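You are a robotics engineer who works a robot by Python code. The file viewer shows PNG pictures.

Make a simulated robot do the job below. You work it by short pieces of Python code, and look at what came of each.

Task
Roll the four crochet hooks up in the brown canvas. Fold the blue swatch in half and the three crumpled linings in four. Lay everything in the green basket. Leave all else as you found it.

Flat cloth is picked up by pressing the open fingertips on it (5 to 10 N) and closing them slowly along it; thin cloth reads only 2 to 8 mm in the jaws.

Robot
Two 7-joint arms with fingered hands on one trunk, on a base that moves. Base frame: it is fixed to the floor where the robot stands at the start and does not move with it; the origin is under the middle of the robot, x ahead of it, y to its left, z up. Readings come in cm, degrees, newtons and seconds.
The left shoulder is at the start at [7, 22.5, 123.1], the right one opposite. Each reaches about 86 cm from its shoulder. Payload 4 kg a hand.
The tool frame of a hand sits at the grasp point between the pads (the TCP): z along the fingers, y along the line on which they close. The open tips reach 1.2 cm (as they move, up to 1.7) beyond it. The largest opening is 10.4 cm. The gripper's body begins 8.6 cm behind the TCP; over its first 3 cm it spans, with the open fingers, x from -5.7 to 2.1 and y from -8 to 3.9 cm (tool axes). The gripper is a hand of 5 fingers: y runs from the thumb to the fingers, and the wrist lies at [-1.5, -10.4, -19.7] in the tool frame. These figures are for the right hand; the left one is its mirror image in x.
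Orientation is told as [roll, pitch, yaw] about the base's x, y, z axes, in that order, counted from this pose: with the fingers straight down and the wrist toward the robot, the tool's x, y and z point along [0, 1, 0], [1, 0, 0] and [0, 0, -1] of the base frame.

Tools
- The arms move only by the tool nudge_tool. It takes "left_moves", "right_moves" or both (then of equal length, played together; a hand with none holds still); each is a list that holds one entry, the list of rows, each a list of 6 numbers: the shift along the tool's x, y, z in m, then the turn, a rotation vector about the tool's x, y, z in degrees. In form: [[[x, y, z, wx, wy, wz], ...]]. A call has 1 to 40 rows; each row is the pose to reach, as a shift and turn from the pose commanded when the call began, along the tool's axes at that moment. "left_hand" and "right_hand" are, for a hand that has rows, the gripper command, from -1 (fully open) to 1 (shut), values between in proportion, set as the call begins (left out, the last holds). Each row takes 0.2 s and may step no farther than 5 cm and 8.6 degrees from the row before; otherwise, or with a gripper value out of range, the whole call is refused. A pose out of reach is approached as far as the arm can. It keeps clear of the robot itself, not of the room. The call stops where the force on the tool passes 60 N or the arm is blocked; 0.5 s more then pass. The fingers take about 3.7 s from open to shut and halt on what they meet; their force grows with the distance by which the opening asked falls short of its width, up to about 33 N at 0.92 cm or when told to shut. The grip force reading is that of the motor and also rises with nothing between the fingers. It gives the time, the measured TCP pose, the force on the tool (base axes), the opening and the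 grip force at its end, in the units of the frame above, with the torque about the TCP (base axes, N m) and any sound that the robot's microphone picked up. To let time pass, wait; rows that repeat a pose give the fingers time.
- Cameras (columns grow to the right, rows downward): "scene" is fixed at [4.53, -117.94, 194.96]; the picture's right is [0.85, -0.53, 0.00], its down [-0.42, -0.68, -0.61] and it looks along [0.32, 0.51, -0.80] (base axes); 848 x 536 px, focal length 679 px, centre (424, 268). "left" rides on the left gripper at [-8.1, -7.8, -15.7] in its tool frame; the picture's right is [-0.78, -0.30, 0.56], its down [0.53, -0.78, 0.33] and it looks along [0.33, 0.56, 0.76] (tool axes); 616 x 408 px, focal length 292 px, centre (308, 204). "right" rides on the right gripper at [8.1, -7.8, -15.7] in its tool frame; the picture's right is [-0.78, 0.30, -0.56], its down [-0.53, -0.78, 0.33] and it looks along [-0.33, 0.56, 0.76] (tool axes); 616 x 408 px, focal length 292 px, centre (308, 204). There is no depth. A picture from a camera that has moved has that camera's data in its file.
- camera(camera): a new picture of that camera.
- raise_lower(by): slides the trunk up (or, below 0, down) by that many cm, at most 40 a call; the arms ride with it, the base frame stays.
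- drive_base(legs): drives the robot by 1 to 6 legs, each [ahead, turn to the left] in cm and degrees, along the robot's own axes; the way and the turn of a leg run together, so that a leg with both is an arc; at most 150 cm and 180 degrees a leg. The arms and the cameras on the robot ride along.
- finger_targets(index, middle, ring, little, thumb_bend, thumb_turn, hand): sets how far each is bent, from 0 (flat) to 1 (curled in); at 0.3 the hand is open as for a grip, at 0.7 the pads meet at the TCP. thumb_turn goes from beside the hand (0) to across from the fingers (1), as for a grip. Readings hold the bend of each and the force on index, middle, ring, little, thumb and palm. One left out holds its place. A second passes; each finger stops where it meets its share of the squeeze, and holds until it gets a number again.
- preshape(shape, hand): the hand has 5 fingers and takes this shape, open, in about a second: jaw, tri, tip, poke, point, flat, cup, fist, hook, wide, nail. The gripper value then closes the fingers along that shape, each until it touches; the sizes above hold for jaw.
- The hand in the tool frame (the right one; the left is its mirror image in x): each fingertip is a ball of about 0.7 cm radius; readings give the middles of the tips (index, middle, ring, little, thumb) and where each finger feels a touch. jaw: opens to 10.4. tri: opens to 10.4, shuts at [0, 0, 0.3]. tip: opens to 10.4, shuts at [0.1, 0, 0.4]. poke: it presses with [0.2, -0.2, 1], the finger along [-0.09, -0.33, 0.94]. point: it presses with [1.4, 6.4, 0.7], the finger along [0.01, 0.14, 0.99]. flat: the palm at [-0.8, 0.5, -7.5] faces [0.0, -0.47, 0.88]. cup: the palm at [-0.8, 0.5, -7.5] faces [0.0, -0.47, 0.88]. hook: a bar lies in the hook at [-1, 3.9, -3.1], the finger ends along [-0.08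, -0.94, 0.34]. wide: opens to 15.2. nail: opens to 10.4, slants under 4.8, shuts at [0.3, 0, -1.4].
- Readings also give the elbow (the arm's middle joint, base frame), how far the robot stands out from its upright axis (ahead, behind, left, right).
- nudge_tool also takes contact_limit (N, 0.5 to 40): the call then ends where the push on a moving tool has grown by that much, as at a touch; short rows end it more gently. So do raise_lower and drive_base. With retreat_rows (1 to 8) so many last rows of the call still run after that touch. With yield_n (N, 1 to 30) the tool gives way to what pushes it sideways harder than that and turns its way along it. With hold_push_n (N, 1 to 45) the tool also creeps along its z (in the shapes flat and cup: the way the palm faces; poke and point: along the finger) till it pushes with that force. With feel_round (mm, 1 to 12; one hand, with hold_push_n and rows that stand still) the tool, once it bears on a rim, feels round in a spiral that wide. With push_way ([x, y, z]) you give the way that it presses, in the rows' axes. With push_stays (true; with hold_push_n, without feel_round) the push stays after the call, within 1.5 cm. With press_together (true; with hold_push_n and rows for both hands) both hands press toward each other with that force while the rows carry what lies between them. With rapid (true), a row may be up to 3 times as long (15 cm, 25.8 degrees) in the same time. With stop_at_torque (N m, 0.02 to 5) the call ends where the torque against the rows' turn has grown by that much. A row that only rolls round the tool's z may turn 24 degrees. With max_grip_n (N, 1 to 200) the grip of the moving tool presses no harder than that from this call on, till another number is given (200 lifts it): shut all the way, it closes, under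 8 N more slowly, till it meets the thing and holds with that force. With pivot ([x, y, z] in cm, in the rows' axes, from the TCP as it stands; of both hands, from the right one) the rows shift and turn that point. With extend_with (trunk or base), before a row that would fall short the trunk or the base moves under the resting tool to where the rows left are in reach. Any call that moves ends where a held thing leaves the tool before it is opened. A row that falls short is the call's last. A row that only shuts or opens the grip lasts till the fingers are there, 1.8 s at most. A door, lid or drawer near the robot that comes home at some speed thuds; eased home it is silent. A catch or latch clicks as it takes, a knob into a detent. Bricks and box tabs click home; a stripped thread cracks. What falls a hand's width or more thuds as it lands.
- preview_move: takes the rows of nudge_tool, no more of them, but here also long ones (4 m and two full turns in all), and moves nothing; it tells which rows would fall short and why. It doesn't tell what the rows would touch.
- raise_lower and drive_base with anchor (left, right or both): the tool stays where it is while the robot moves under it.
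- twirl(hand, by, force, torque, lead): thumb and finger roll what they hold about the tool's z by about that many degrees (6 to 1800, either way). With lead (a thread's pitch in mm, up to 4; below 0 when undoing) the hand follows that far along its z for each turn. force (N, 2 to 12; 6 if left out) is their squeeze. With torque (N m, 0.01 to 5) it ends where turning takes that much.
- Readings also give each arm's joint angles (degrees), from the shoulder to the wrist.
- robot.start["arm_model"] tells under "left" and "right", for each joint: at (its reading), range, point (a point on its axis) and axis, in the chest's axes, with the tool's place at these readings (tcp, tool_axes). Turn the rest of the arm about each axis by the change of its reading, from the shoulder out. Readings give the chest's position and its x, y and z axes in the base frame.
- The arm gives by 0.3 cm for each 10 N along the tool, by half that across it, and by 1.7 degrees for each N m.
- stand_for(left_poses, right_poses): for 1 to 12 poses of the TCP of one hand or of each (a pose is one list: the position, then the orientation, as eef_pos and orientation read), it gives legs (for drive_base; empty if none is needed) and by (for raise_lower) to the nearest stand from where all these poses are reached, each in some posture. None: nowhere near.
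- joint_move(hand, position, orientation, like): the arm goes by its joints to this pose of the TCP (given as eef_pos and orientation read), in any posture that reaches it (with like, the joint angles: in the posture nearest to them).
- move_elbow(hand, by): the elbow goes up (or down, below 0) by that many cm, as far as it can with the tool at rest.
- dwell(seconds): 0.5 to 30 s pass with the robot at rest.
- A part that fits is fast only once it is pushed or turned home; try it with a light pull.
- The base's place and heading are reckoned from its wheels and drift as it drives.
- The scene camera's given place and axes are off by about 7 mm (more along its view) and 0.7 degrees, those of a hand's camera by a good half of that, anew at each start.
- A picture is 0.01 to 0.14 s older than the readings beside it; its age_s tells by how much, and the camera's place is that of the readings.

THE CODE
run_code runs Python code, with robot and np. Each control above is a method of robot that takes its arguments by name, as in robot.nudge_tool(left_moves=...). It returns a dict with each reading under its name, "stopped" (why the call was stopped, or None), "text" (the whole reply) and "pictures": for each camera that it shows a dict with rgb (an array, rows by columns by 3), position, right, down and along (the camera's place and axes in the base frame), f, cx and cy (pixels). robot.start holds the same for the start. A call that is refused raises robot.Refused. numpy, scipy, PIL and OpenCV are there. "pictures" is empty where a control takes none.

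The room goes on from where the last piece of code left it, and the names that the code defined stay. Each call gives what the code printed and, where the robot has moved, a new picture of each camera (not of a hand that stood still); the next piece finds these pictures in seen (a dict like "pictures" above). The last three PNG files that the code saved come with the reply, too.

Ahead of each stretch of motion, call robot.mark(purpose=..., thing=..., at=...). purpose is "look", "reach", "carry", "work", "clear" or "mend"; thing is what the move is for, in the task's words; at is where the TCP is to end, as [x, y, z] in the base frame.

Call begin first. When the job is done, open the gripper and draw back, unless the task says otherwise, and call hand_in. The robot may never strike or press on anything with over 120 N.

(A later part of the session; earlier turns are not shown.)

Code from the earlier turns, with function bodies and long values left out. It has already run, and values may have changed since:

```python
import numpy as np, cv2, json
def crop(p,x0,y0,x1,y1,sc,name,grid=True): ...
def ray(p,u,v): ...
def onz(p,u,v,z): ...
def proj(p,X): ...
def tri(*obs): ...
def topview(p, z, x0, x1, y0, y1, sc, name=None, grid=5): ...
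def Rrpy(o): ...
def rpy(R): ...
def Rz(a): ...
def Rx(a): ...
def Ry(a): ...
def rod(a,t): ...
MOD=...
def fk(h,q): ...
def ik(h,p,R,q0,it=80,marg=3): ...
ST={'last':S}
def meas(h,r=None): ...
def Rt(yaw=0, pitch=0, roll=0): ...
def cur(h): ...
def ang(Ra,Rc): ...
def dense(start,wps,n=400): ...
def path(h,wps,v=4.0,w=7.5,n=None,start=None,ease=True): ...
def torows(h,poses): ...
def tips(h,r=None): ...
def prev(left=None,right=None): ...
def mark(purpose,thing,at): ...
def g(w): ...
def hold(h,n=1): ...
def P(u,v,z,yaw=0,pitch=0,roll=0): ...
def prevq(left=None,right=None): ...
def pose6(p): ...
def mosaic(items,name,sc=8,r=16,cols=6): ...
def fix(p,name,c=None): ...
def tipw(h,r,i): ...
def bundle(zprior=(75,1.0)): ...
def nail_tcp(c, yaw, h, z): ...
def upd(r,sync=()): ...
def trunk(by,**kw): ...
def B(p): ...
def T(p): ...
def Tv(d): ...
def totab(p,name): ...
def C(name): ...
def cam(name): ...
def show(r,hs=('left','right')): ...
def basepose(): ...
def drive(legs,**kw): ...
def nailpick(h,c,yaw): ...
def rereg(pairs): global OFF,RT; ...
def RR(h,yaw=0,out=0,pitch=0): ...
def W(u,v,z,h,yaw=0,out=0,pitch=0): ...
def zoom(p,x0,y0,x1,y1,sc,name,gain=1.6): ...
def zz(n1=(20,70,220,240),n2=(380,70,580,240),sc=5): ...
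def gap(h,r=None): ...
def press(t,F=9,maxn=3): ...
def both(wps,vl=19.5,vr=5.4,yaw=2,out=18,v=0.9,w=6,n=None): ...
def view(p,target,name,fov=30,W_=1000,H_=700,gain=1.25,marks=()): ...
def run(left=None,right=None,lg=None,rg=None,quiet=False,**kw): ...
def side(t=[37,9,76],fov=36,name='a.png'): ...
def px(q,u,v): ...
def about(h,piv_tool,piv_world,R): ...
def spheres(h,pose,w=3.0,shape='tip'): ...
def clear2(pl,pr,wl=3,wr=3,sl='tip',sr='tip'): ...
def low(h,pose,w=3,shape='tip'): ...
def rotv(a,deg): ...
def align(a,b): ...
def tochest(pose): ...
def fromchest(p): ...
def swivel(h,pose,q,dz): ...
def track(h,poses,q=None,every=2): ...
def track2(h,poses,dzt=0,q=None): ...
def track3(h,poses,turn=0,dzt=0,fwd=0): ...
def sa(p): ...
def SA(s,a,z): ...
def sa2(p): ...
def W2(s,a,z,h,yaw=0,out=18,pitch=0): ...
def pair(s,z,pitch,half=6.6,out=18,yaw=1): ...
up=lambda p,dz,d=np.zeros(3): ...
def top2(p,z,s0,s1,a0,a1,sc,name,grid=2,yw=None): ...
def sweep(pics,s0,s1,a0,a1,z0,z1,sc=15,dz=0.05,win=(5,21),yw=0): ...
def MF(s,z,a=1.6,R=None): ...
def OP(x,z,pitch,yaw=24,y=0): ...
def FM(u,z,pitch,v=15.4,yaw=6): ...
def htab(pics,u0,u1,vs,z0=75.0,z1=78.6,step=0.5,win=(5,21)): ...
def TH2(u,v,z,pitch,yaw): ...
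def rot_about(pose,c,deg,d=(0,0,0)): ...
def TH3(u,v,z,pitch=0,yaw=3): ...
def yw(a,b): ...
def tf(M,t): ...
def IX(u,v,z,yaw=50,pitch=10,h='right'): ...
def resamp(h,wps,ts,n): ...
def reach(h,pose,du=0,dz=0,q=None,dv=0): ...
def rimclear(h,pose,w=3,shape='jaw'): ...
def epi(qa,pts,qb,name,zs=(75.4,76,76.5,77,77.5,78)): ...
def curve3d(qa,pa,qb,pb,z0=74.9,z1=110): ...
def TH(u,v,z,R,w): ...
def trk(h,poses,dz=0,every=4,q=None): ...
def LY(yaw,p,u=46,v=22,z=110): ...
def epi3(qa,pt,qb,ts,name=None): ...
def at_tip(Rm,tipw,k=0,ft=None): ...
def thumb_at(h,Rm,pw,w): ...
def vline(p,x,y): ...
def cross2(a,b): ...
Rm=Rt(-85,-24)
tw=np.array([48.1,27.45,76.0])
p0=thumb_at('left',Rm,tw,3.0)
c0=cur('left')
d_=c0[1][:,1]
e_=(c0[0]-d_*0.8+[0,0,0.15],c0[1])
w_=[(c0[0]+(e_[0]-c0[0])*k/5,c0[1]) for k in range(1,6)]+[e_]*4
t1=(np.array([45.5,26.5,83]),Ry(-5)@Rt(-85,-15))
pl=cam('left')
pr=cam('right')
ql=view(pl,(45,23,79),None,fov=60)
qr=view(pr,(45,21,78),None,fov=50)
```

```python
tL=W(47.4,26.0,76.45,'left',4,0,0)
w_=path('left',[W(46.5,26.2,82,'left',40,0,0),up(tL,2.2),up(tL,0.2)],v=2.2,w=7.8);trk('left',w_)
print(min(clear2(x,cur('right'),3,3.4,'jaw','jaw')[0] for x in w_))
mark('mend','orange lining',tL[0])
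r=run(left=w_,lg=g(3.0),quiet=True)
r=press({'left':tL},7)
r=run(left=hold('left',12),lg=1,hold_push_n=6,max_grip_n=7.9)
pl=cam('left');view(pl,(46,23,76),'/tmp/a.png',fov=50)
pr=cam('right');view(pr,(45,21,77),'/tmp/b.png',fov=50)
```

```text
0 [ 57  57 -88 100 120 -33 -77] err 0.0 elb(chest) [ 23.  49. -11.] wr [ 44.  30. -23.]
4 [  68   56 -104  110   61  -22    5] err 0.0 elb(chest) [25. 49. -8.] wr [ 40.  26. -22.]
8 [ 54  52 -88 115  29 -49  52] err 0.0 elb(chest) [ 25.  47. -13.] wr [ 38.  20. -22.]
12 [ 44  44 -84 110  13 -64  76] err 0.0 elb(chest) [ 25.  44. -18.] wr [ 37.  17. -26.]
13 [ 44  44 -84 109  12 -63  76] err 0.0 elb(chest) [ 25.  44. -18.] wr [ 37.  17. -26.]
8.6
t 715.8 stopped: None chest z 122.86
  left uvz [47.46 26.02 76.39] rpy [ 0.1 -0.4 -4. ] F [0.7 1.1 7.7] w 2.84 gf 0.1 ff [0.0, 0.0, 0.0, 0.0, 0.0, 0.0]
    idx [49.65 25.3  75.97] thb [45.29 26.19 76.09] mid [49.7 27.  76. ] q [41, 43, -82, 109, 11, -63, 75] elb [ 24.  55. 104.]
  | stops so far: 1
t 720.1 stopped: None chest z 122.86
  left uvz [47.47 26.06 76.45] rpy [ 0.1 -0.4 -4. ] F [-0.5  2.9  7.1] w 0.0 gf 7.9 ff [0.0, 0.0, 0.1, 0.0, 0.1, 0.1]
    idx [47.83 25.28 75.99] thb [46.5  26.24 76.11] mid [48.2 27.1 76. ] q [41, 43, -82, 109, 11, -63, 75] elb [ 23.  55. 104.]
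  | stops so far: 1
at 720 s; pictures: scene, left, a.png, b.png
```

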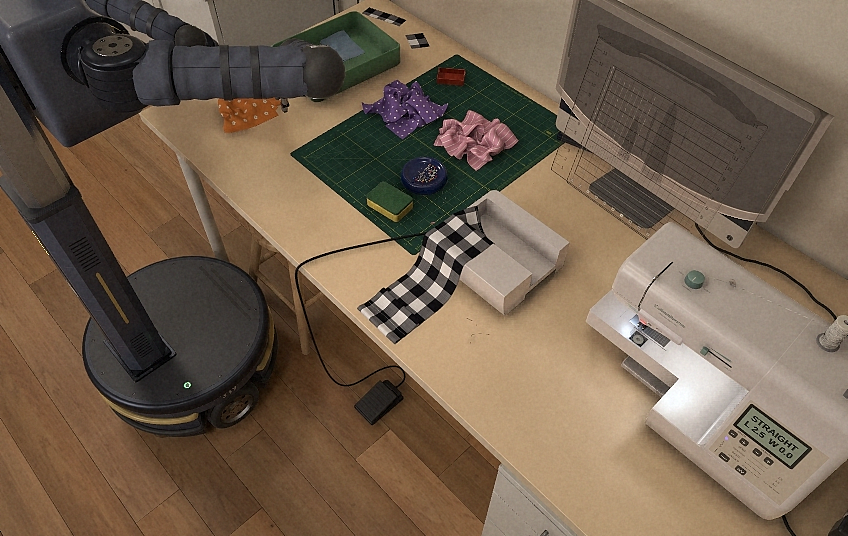

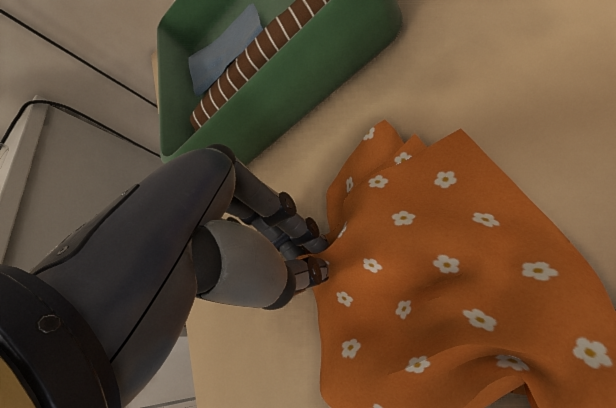

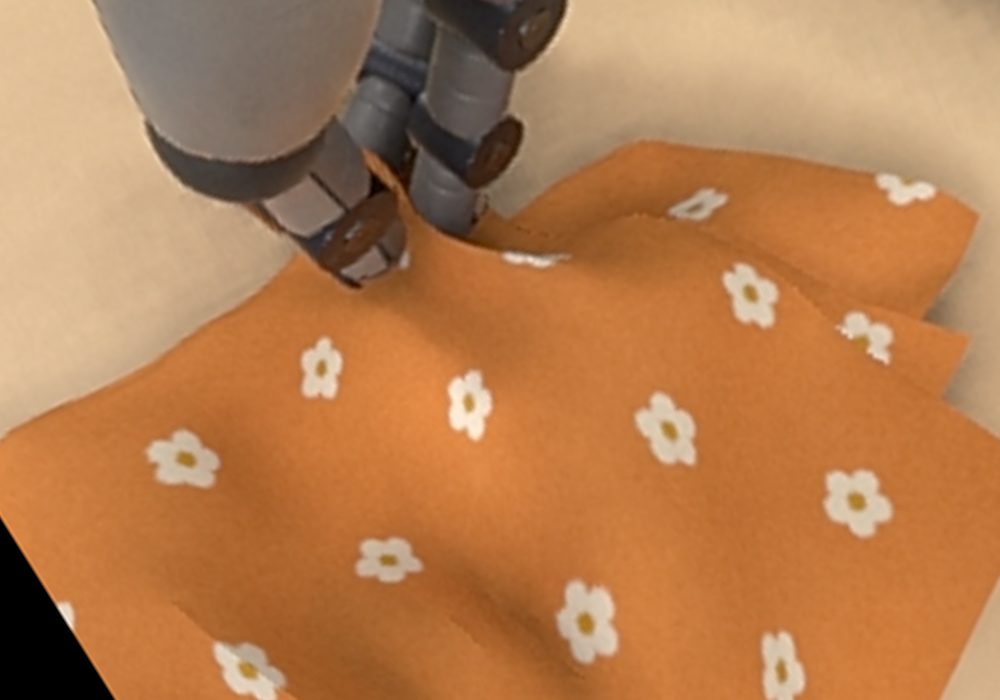

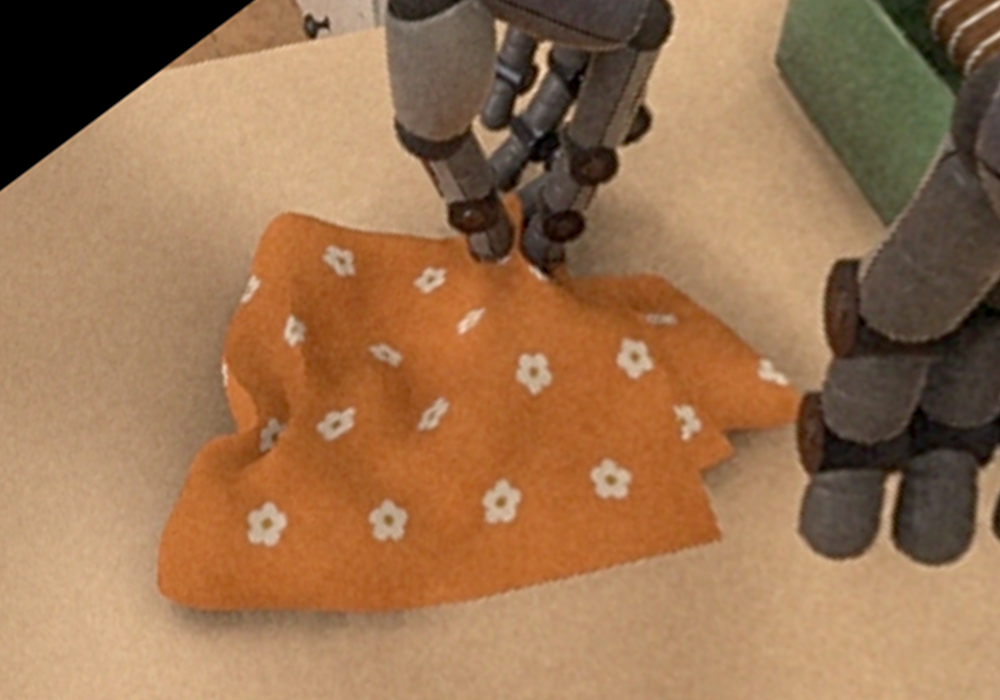

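```python
wps=[cur('left'),W(45.3,26.3,82,'left',8,0,2),W(39,26.6,85.7,'left',18,0,8),W(32.5,26.8,83.5,'left',26,0,14),W(28.5,27,79.5,'left',30,0,15)]
w_=resamp('left',wps,[0,6,13,20,26],16);trk('left',w_,every=3)
print(low('left',wps[-1],0,'jaw'))
```

```text
0 [ 42  44 -82 110  14 -64  73] err 0.0 elb(chest) [ 24.  44. -18.] wr [ 37.  17. -26.]
3 [ 46  48 -81 118  20 -67  70] err 0.0 elb(chest) [ 24.  46. -16.] wr [ 36.  17. -21.]
6 [ 49  54 -81 128  30 -68  63] err 0.0 elb(chest) [ 23.  48. -13.] wr [ 33.  19. -17.]
9 [ 47  59 -83 134  34 -65  58] err 0.0 elb(chest) [ 21.  50. -12.] wr [ 30.  21. -17.]
12 [ 43  62 -87 135  31 -59  55] err 0.0 elb(chest) [ 19.  51. -13.] wr [ 27.  22. -19.]
15 [ 39  62 -89 134  26 -55  54] err 0.0 elb(chest) [ 18.  51. -13.] wr [ 26.  22. -22.]
77.61
at 720 s; pictures: none, as the robot has not moved
```

```python
mark('mend','orange lining',wps[-1][0])
r=run(left=w_,lg=1,max_grip_n=15)
pl=cam('left');ql=view(pl,(38,21,76),'/tmp/a.png',fov=70)
pr=cam('right');qr=view(pr,(41,21,77),'/tmp/b.png',fov=65)
ps=cam('scene');qs=view(ps,(40,20,76),'/tmp/c.png',fov=12)
```

```text
t 723.8 stopped: None chest z 122.8
  left uvz [28.44 27.03 79.39] rpy [ -7.6  13.  -30.7] F [ 1.5  0.7 -0.5] w 0.0 gf 14.9 ff [0.0, 0.1, 0.0, 0.0, 0.0, 0.0]
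    idx [28.38 26.3  78.89] thb [27.6  27.52 79.28] mid [29.2 27.7 78.8] q [39, 62, -89, 134, 26, -55, 55] elb [ 17.  62. 110.]
  | stops so far: 1
at 724 s; pictures: scene, left, a.png, b.png, c.png
```

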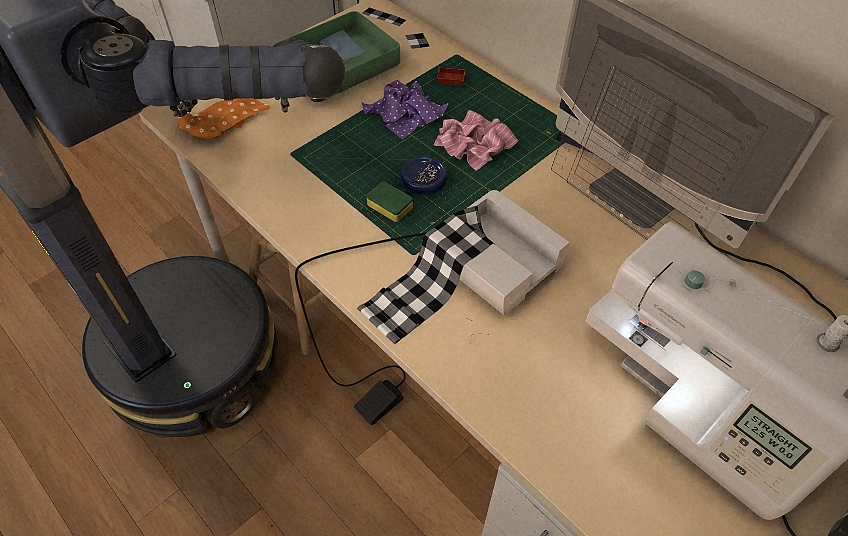

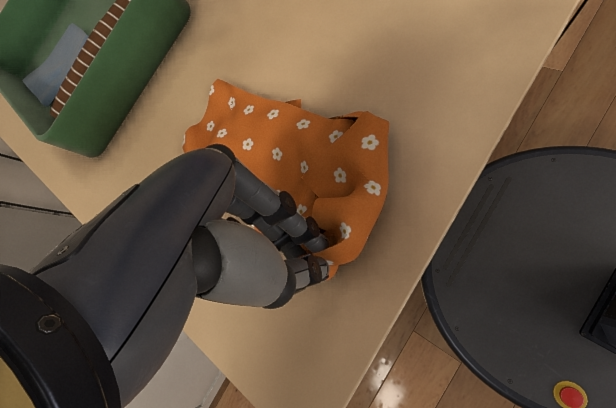

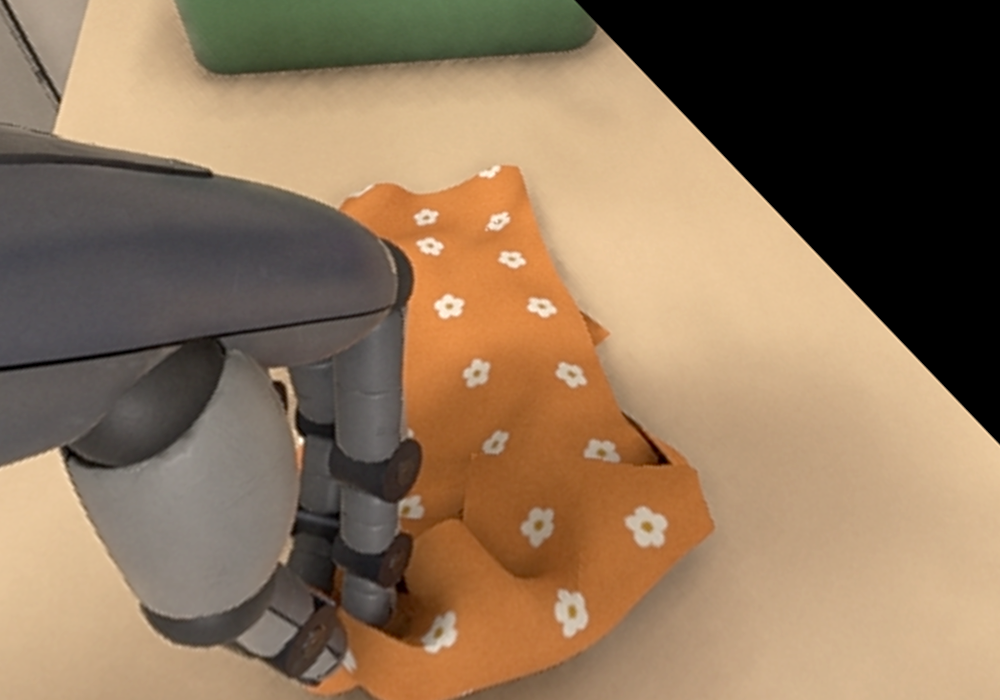

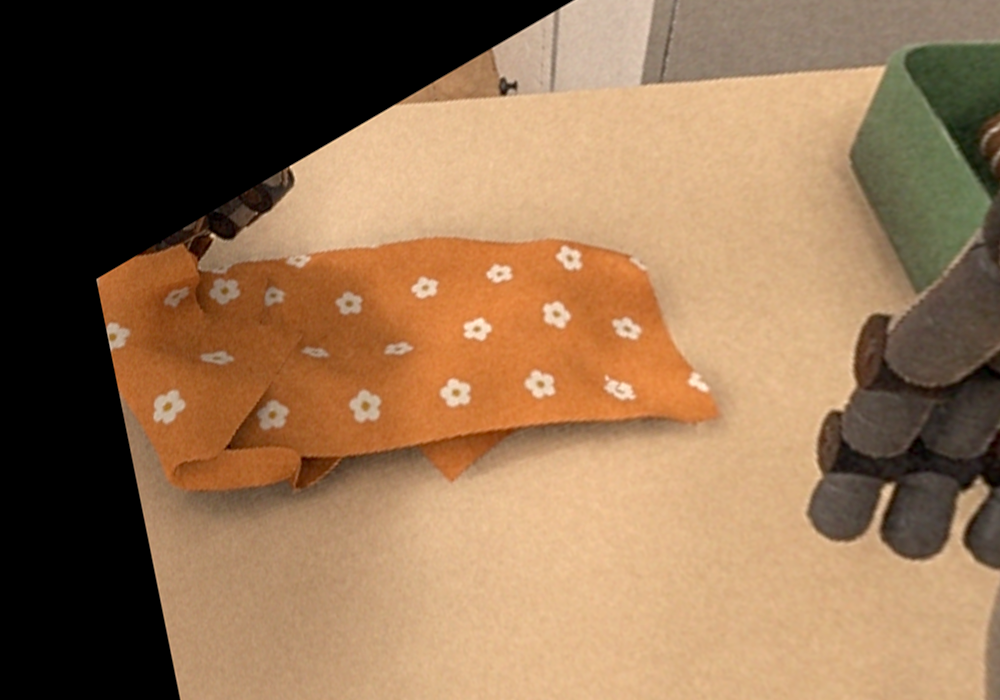

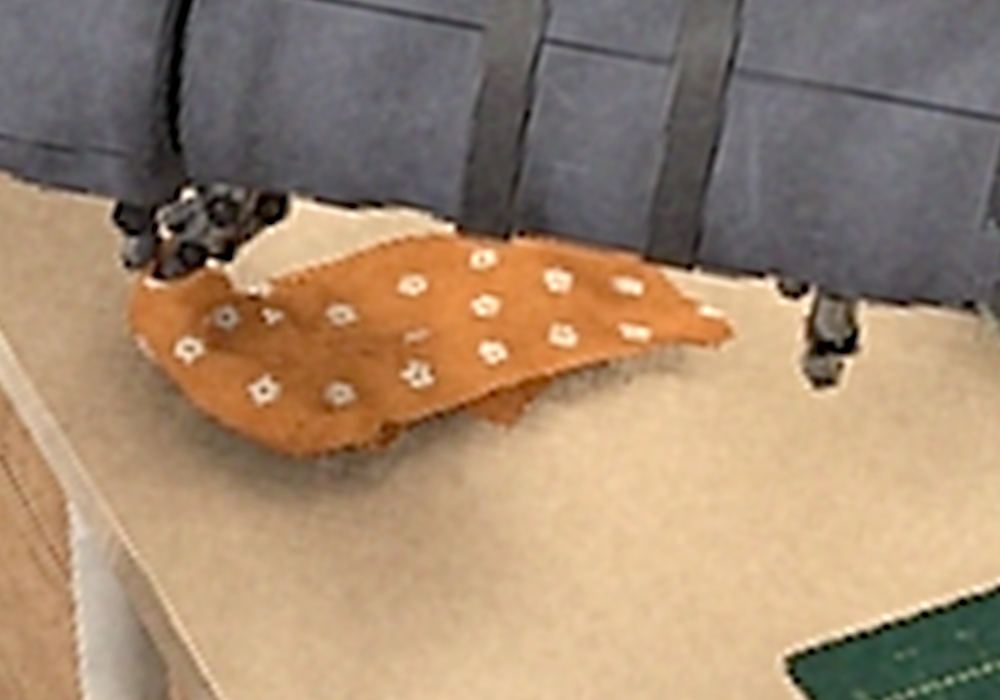

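```python
for k,(a,b) in {'A':((519,167),(718,417)),'D':((609,335),(451,481)),'e1':((489,173),(698,382)),'e2':((426,217),(627,328)),'e3':((364,188),(638,262)),'g1':((498,220),(619,390)),'g2':((430,246),(556,314)),'h1':((512,259),(540,384)),'h2':((449,306),(477,328)),'i1':((541,307),(455,392)),'j1':((571,374),(365,405)),'j2':((477,373),(398,349)),'k1':((601,452),(272,414)),'Ctip':((472,456),(300,340))}.items(): print(k,tri((ql,*a),(qr,*b)))
for x,y in [(645,265),(610,248),(560,240),(440,238),(300,256)]: print(onz(qr,x,y,76).round(1),onz(qr,x,y,76.8).round(1))
view(pr,(46,22,76),'/tmp/a.png',fov=32)
topview(pr,76,22,58,5,35,26,'/tmp/b.png')
```

```text
A (array([49.12, 18.02, 75.39]), [0.03, 0.03])
D (array([38.66, 16.54, 75.1 ]), [0.04, 0.04])
e1 (array([48.69, 19.56, 75.62]), [0.05, 0.05])
e2 (array([46.56, 22.82, 75.35]), [0.07, 0.07])
e3 (array([47.41, 25.32, 76.68]), [0.07, 0.07])
g1 (array([45.58, 19.68, 75.45]), [0.01, 0.01])
g2 (array([43.48, 22.93, 76.51]), [0.07, 0.07])
h1 (array([42.38, 19.72, 76.24]), [0.05, 0.05])
h2 (array([40.2 , 22.62, 76.42]), [0.07, 0.07])
i1 (array([39.1 , 19.27, 76.87]), [0.04, 0.04])
j1 (array([35.79, 18.95, 77.02]), [0.03, 0.03])
j2 (array([37.  , 22.06, 76.24]), [0.05, 0.05])
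k1 (array([32.51, 18.8 , 77.23]), [0.01, 0.01])
Ctip (array([33.3 , 22.71, 76.71]), [0.11, 0.11])
[48.  25.8 76. ] [47.7 25.1 76.8]
[46.7 27.1 76. ] [46.4 26.3 76.8]
[44.5 27.8 76. ] [44.3 27.  76.8]
[39.1 28.6 76. ] [39.1 27.7 76.8]
[32.8 28.1 76. ] [33.  27.3 76.8]
at 724 s; pictures: a.png, b.png
```

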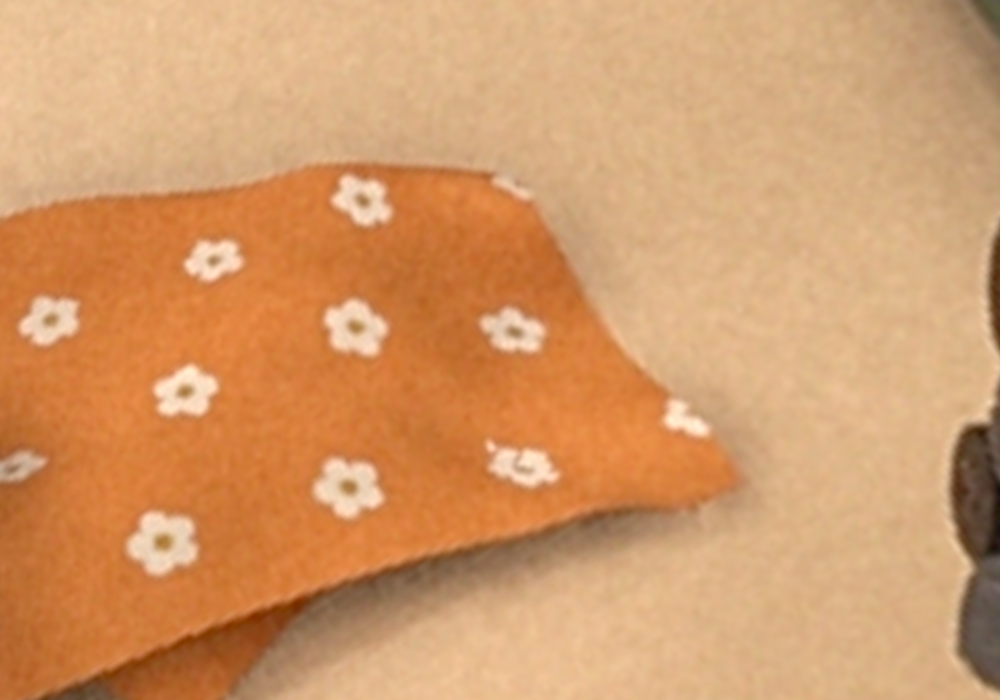

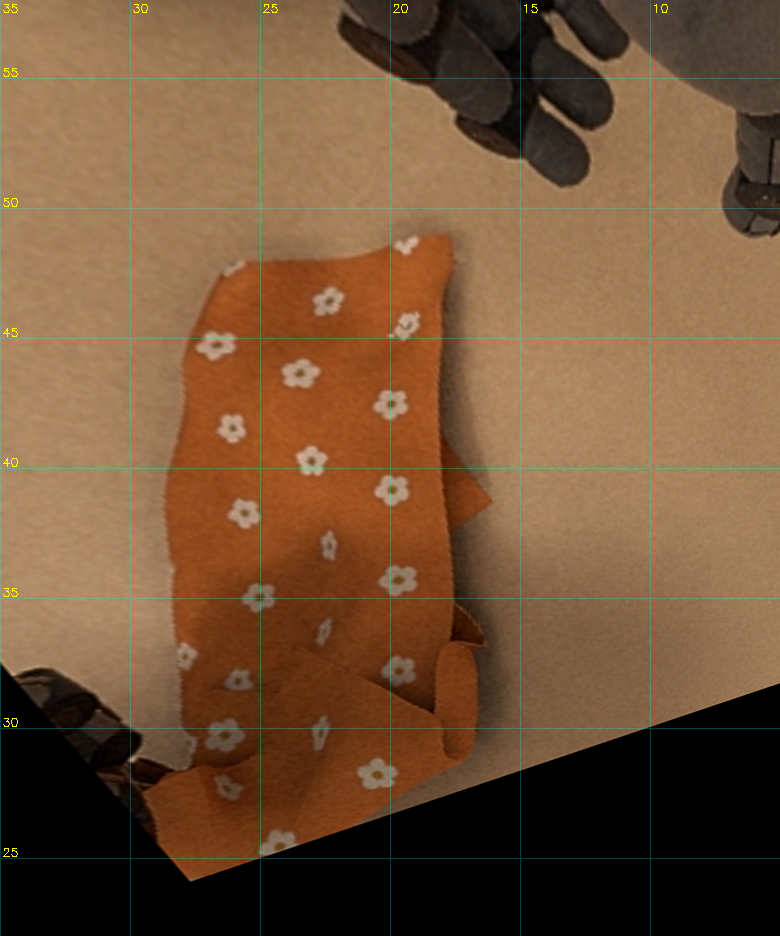

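```python
ftr=np.array(ST['last']['right_fingertips']);Rs=Rt(75,18,-6)
q1=at_tip(Rs,(47.9,19.2,78.5),0,ftr);q2=at_tip(Rs,(47.9,19.2,75.76),0,ftr);q3=at_tip(Rs,(48.6,11.7,75.76),0,ftr);q4=at_tip(Rs,(48.6,11.7,79),0,ftr)
print((q2[0]+ftr@Rs.T).round(2))
w_=path('right',[q1,q2],v=2.2);trk('right',w_);print(clear2(cur('left'),q2,0,3.4,'jaw','jaw'),rimclear('right',q2,3.4),rimclear('right',q3,3.4))
mark('mend','orange lining',q3[0])
r=run(right=w_+[q2],quiet=False)
```

```text
[[47.9  19.2  75.76]
 [49.59 18.8  75.9 ]
 [51.13 18.62 76.45]
 [52.61 18.9  77.79]
 [47.3  14.56 77.48]]
0 [  85   36 -117  103   83  -26    1] err 0.0 elb(chest) [ 35. -40.  -3.] wr [ 45. -15. -18.]
4 [  85   16 -117   93   75  -36   13] err 0.0 elb(chest) [ 39. -30.  -4.] wr [ 46.  -4. -19.]
8 [  80    5 -121   81   73  -39   12] err 0.0 elb(chest) [ 39. -24.  -7.] wr [ 46.   1. -24.]
(8.2, [32.0, 26.0, 87.0]) 5.5 4.4
t 725.9 stopped: None chest z 122.88
  right uvz [47.94 16.95 77.02] rpy [-5.8 18.1 75.1] F [-0.8 -0.1  4.2] w 3.39 gf 0.1 ff [0.0, 0.0, 0.0, 0.0, 0.1, 0.0]
    idx [47.92 19.16 75.83] thb [47.34 14.53 77.55] mid [49.6 18.8 76. ] q [78, 7, -117, 81, 71, -42, 10] elb [ 41. -13. 115.]
  | stops so far: 1
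at 726 s; pictures: scene, right
```

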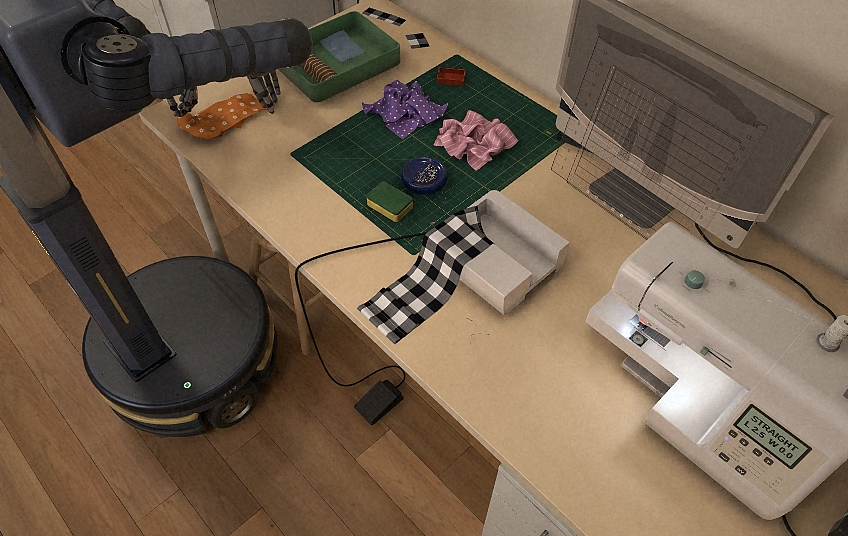

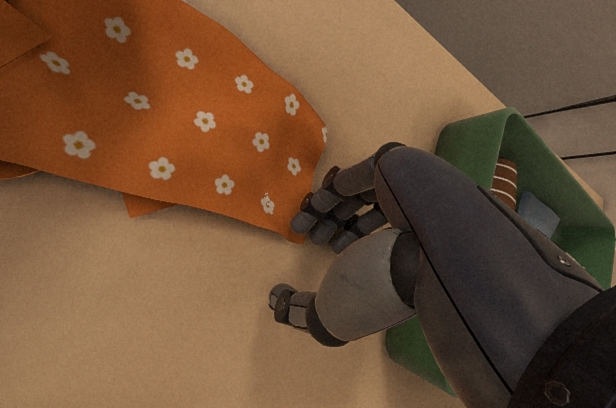

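```python
r=run(right=path('right',[q3],v=1.2))
pl=cam('left');ql=view(pl,(42,20,76),'/tmp/a.png',fov=55)
pr=cam('right');qr=view(pr,(43,20,76),'/tmp/b.png',fov=65)
topview(pr,76,22,58,5,35,26,'/tmp/c.png')
```

```text
t 728.2 stopped: None chest z 122.96
  right uvz [48.58  9.45 77.  ] rpy [-5.8 18.  75. ] F [-0.9 -0.7  2.6] w 3.41 gf 0.1 ff [0.1, 0.0, 0.1, 0.1, 0.0, 0.0]
    idx [48.57 11.53 75.94] thb [47.97  7.02 77.53] mid [50.3 11.3 75.9] q [76, 19, -115, 88, 68, -42, 5] elb [ 39. -20. 115.]
  | stops so far: 1
at 728 s; pictures: scene, right, a.png, b.png, c.png
```

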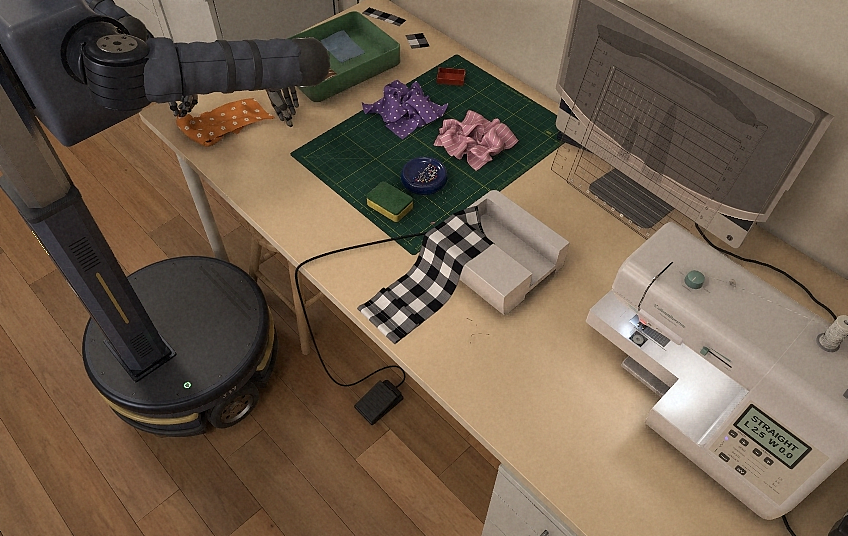

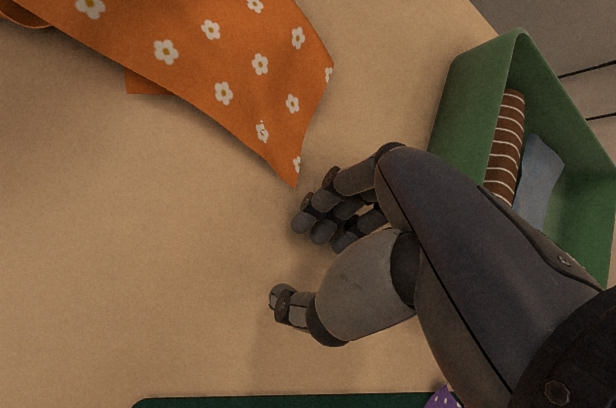

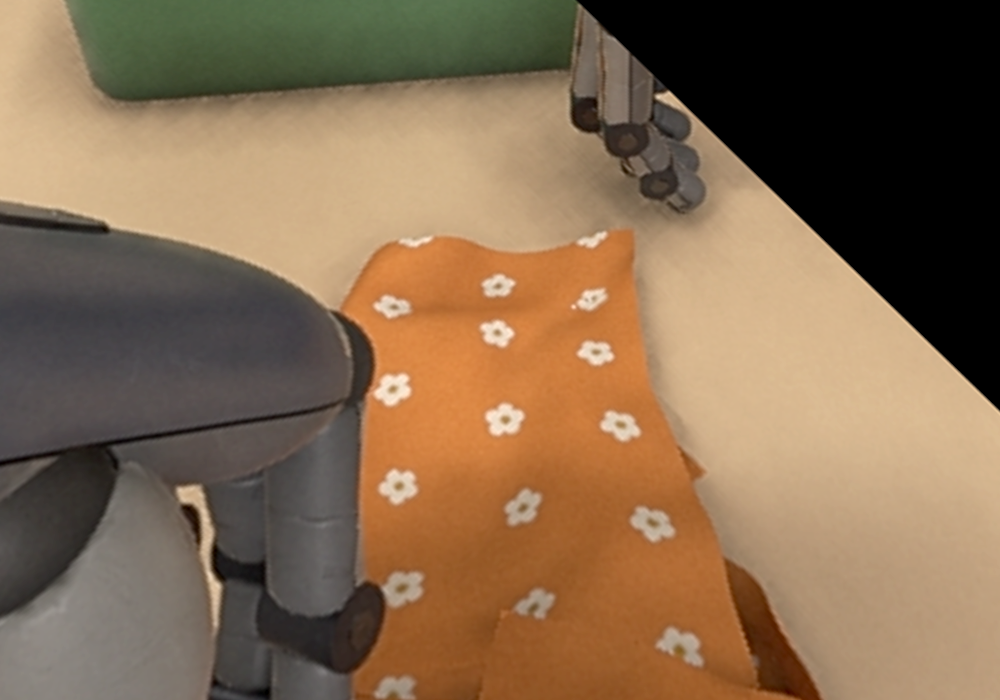

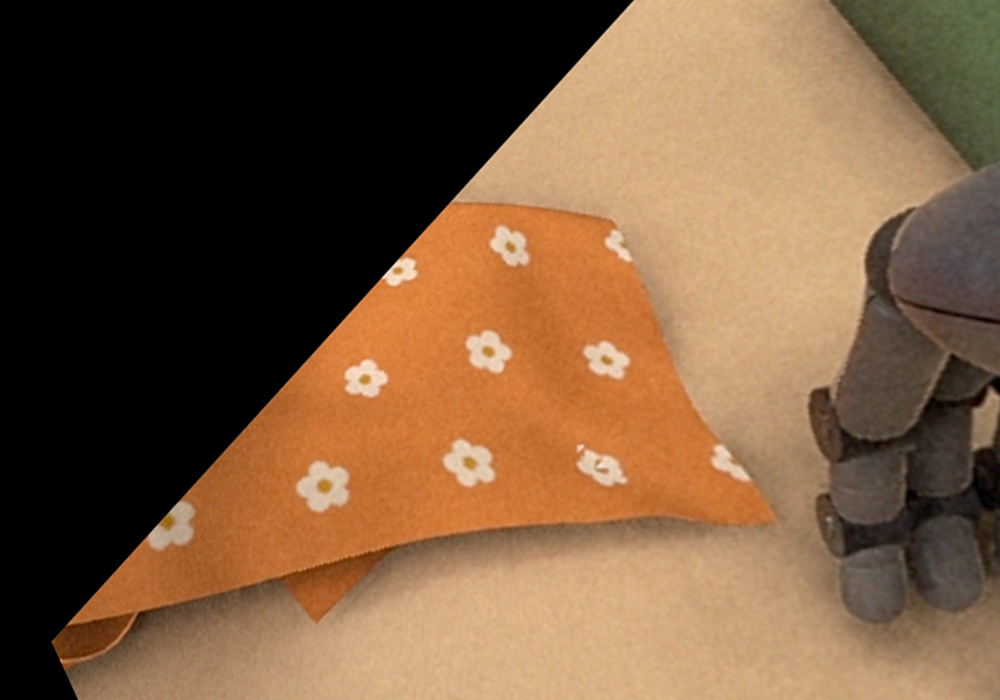

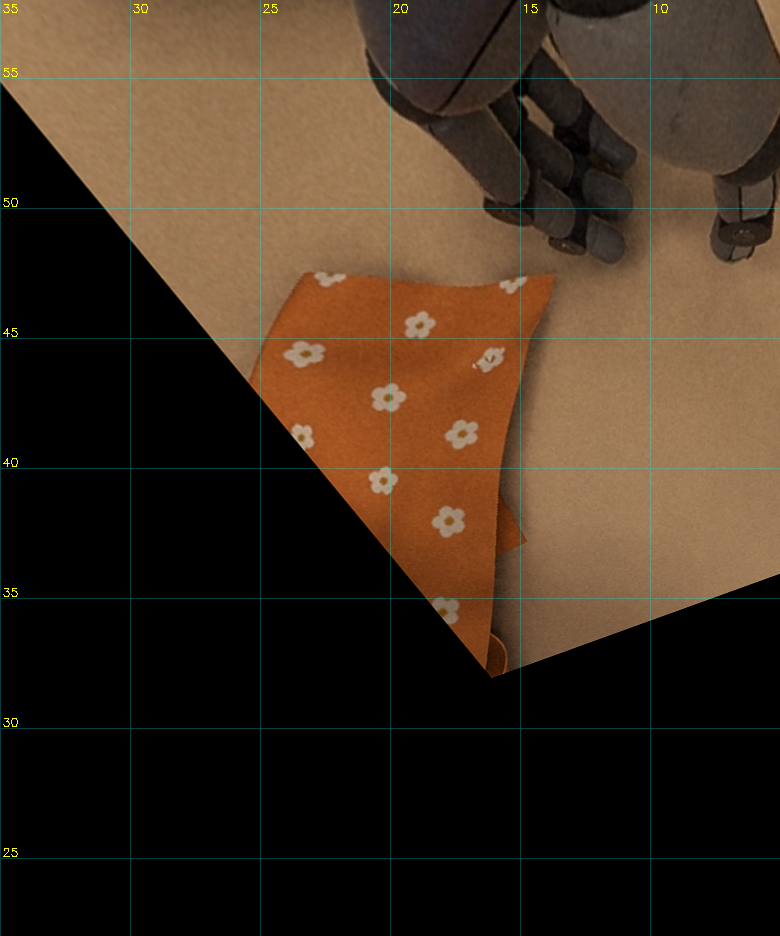

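```python
print(MOD['right']['rg'].tolist(),MOD['left']['rg'].tolist())
for yw in (0,-30,-50,-70):
    t=W(38.5,16,76.4,'right',yw,0,0);w_=path('right',[W(45,12,82,'right',30,0,5),t]);print(yw,end=' ');trk('right',w_,every=99)
```

```text
[[-66.0, 170.0], [-23.0, 147.0], [-147.0, 147.0], [2.0, 144.0], [-164.0, 164.0], [-115.0, 115.0], [-172.0, 172.0]] [[-66.0, 170.0], [-23.0, 147.0], [-147.0, 147.0], [2.0, 144.0], [-164.0, 164.0], [-115.0, 115.0], [-172.0, 172.0]]
0 0 [  77   20 -115   90   67  -42    8] err 0.0 elb(chest) [ 38. -32.  -8.] wr [ 46.  -6. -23.]
12 [  50   12 -103  105   10  -92  105] err 0.0 elb(chest) [ 32. -27. -21.] wr [ 27.   3. -27.]
-30 0 [  77   20 -115   90   66  -42    9] err 0.0 elb(chest) [ 38. -32.  -8.] wr [ 46.  -6. -24.]
16 [  45    3  -97   95   14 -109  124] err 0.0 elb(chest) [ 30. -22. -24.] wr [ 28.   8. -27.]
-50 0 [  76   20 -115   90   66  -42    9] err 0.0 elb(chest) [ 38. -32.  -8.] wr [ 46.  -6. -24.]
19 [  53   -3 -103   87   33 -112  148] err 0.0 elb(chest) [ 33. -19. -20.] wr [ 30.  11. -27.]
-70 0 [  76   20 -115   90   66  -42    9] err 0.0 elb(chest) [ 38. -32.  -8.] wr [ 46.  -6. -24.]
21 [  56   -8 -104   79   49 -112  166] err 0.0 elb(chest) [ 34. -16. -18.] wr [ 33.  14. -27.]
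at 728 s; pictures: none, as the robot has not moved
```

```python
tR=W(44.45,16.3,76.35,'right',0,0,0)
w_=path('right',[W(47.5,11.5,80,'right',50,0,8),up(tR,2.5),up(tR,0.2)],v=2.2,w=7.8);trk('right',w_)
print(min(clear2(cur('left'),x,0,2.6,'jaw','jaw')[0] for x in w_))
```

```text
0 [  76   20 -115   89   67  -41    7] err 0.0 elb(chest) [ 38. -32.  -8.] wr [ 46.  -6. -24.]
4 [  71   28 -106   98   54  -39   37] err 0.0 elb(chest) [ 35. -36. -10.] wr [ 44.  -9. -23.]
8 [ 59  22 -98 104  24 -67  78] err 0.0 elb(chest) [ 34. -33. -16.] wr [ 37.  -3. -23.]
12 [ 52  12 -97  98  13 -85  97] err 0.0 elb(chest) [ 33. -27. -20.] wr [ 33.   3. -26.]
13 [ 51  12 -98  97  13 -85  98] err 0.0 elb(chest) [ 32. -27. -21.] wr [ 33.   3. -27.]
2.2
at 728 s; pictures: none, as the robot has not moved
```

```python
tR=W(44.45,16.3,76.35,'right',6,0,0)
w_=path('right',[W(47.5,11.5,80,'right',50,0,8),up(tR,2.5),up(tR,0.2)],v=2.2,w=7.8)
mark('mend','orange lining',tR[0])
r=run(right=w_,rg=g(2.6),quiet=True)
r=press({'right':tR},7)
r=run(right=hold('right',11),rg=1,hold_push_n=6,max_grip_n=7.9,quiet=True)
t1=W(46.5,19,82.5,'right',25,0,0)
r=run(right=path('right',[t1],v=1.6),rg=1,max_grip_n=15)
pl=cam('left');ql=view(pl,(42,20,78),'/tmp/a.png',fov=55)
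pr=cam('right');qr=view(pr,(43,20,78),'/tmp/b.png',fov=65)
```

```text
t 732.4 stopped: None chest z 122.85
  right uvz [44.49 16.33 76.23] rpy [ 0.1 -0.3  6. ] F [ 1.  -0.2  6.5] w 2.77 gf 0.1 ff [0.2, 0.0, 0.1, 0.0, 0.0, 0.1]
    idx [46.39 17.07 75.86] thb [42.4  16.21 75.88] mid [46.6 15.4 75.9] q [51, 14, -98, 98, 12, -80, 93] elb [ 34. -17. 102.]
  | stops so far: 1
t 738.3 stopped: None chest z 122.87
  right uvz [46.5  18.93 82.48] rpy [ 0.2  0.  24.9] F [-0.7 -0.2  0.9] w 0.0 gf 15.3 ff [0.0, 0.0, 0.0, 0.0, 0.0, 0.0]
    idx [46.66 19.19 82.07] thb [45.49 18.41 82.04] mid [47.1 18.1 82.1] q [61, 15, -96, 102, 24, -70, 75] elb [ 37. -18. 107.]
  | stops so far: 1
at 738 s; pictures: scene, right, a.png, b.png
```

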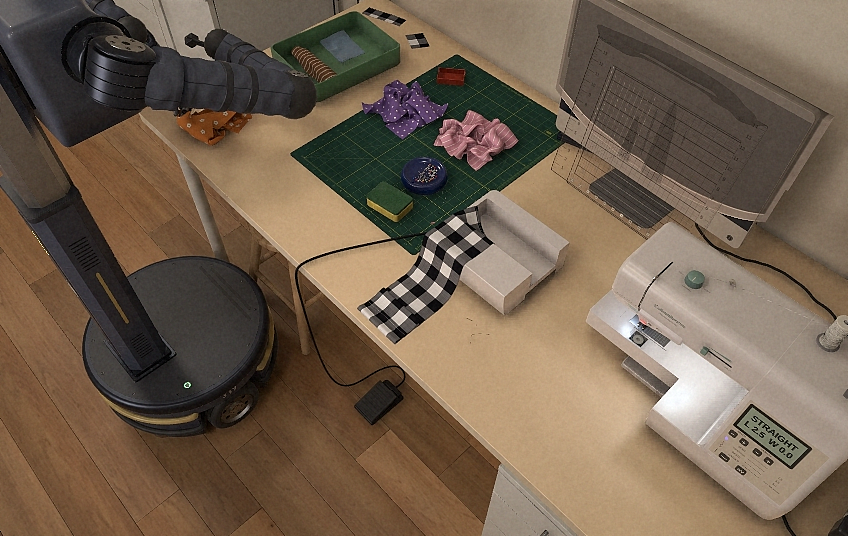

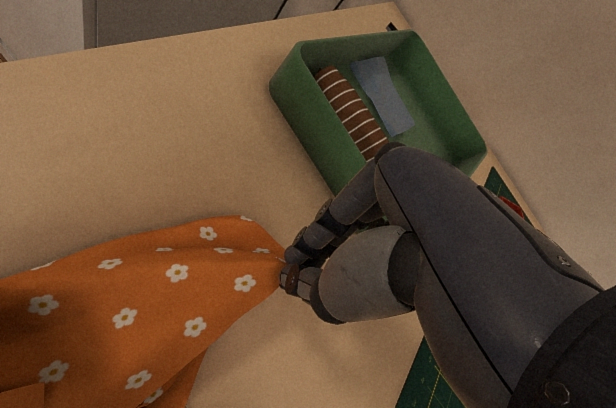

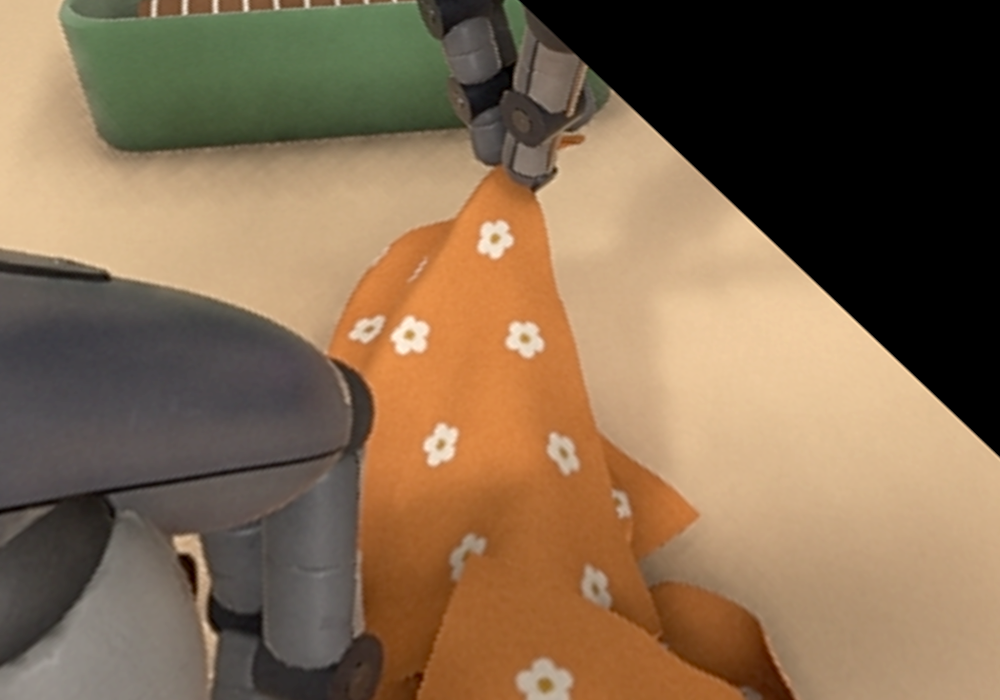

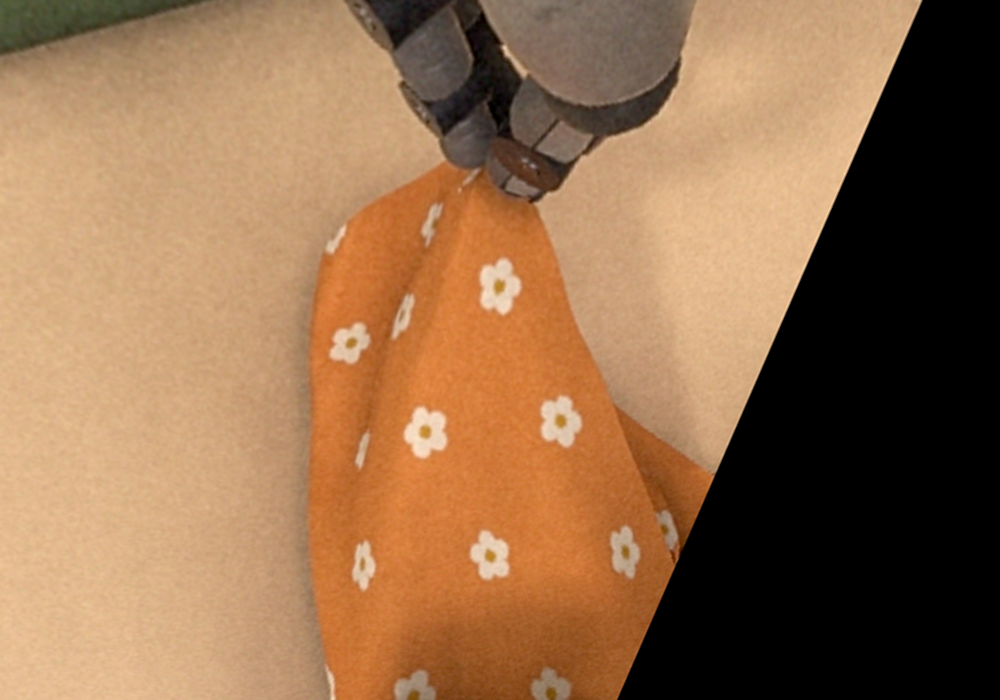

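```python
t1=W(50,31,84,'right',75,0,0)
w_=path('right',[W(48.5,25,86,'right',50,0,0),t1],v=2.2,w=7);trk('right',w_)
print(min(clear2(cur('left'),x,0,0,'jaw','jaw')[0] for x in w_))
mark('mend','orange lining',t1[0])
r=run(right=w_)
pl=cam('left');ql=view(pl,(39,20,77),'/tmp/a.png',fov=55)
pr=cam('right');qr=view(pr,(42,22,77),'/tmp/b.png',fov=70)
ps=cam('scene');qs=view(ps,(38,20,76),'/tmp/c.png',fov=11)
```

```text
0 [ 62  15 -96 101  25 -70  74] err 0.0 elb(chest) [ 35. -29. -15.] wr [ 37.   2. -20.]
4 [ 70  10 -97  92  42 -53  48] err 0.0 elb(chest) [ 38. -26. -12.] wr [ 42.   4. -17.]
8 [  72    0 -100   72   72  -38    6] err 0.0 elb(chest) [ 38. -20. -10.] wr [ 48.   8. -19.]
9 [  72   -1 -100   69   75  -38    1] err 0.0 elb(chest) [ 38. -20. -11.] wr [ 48.   8. -19.]
4.8
t 741.0 stopped: None chest z 122.89
  right uvz [49.96 30.98 83.9 ] rpy [ 0.  -0.1 75. ] F [-2.8 -0.7 -0.2] w 0.0 gf 14.7 ff [0.1, 0.1, 0.1, 0.1, 0.0, 0.1]
    idx [49.86 31.26 83.49] thb [49.64 29.86 83.51] mid [51.  30.8 83.4] q [72, -1, -100, 69, 75, -38, 1] elb [ 39.  -8. 112.]
  | stops so far: 1
at 741 s; pictures: scene, right, a.png, b.png, c.png
```

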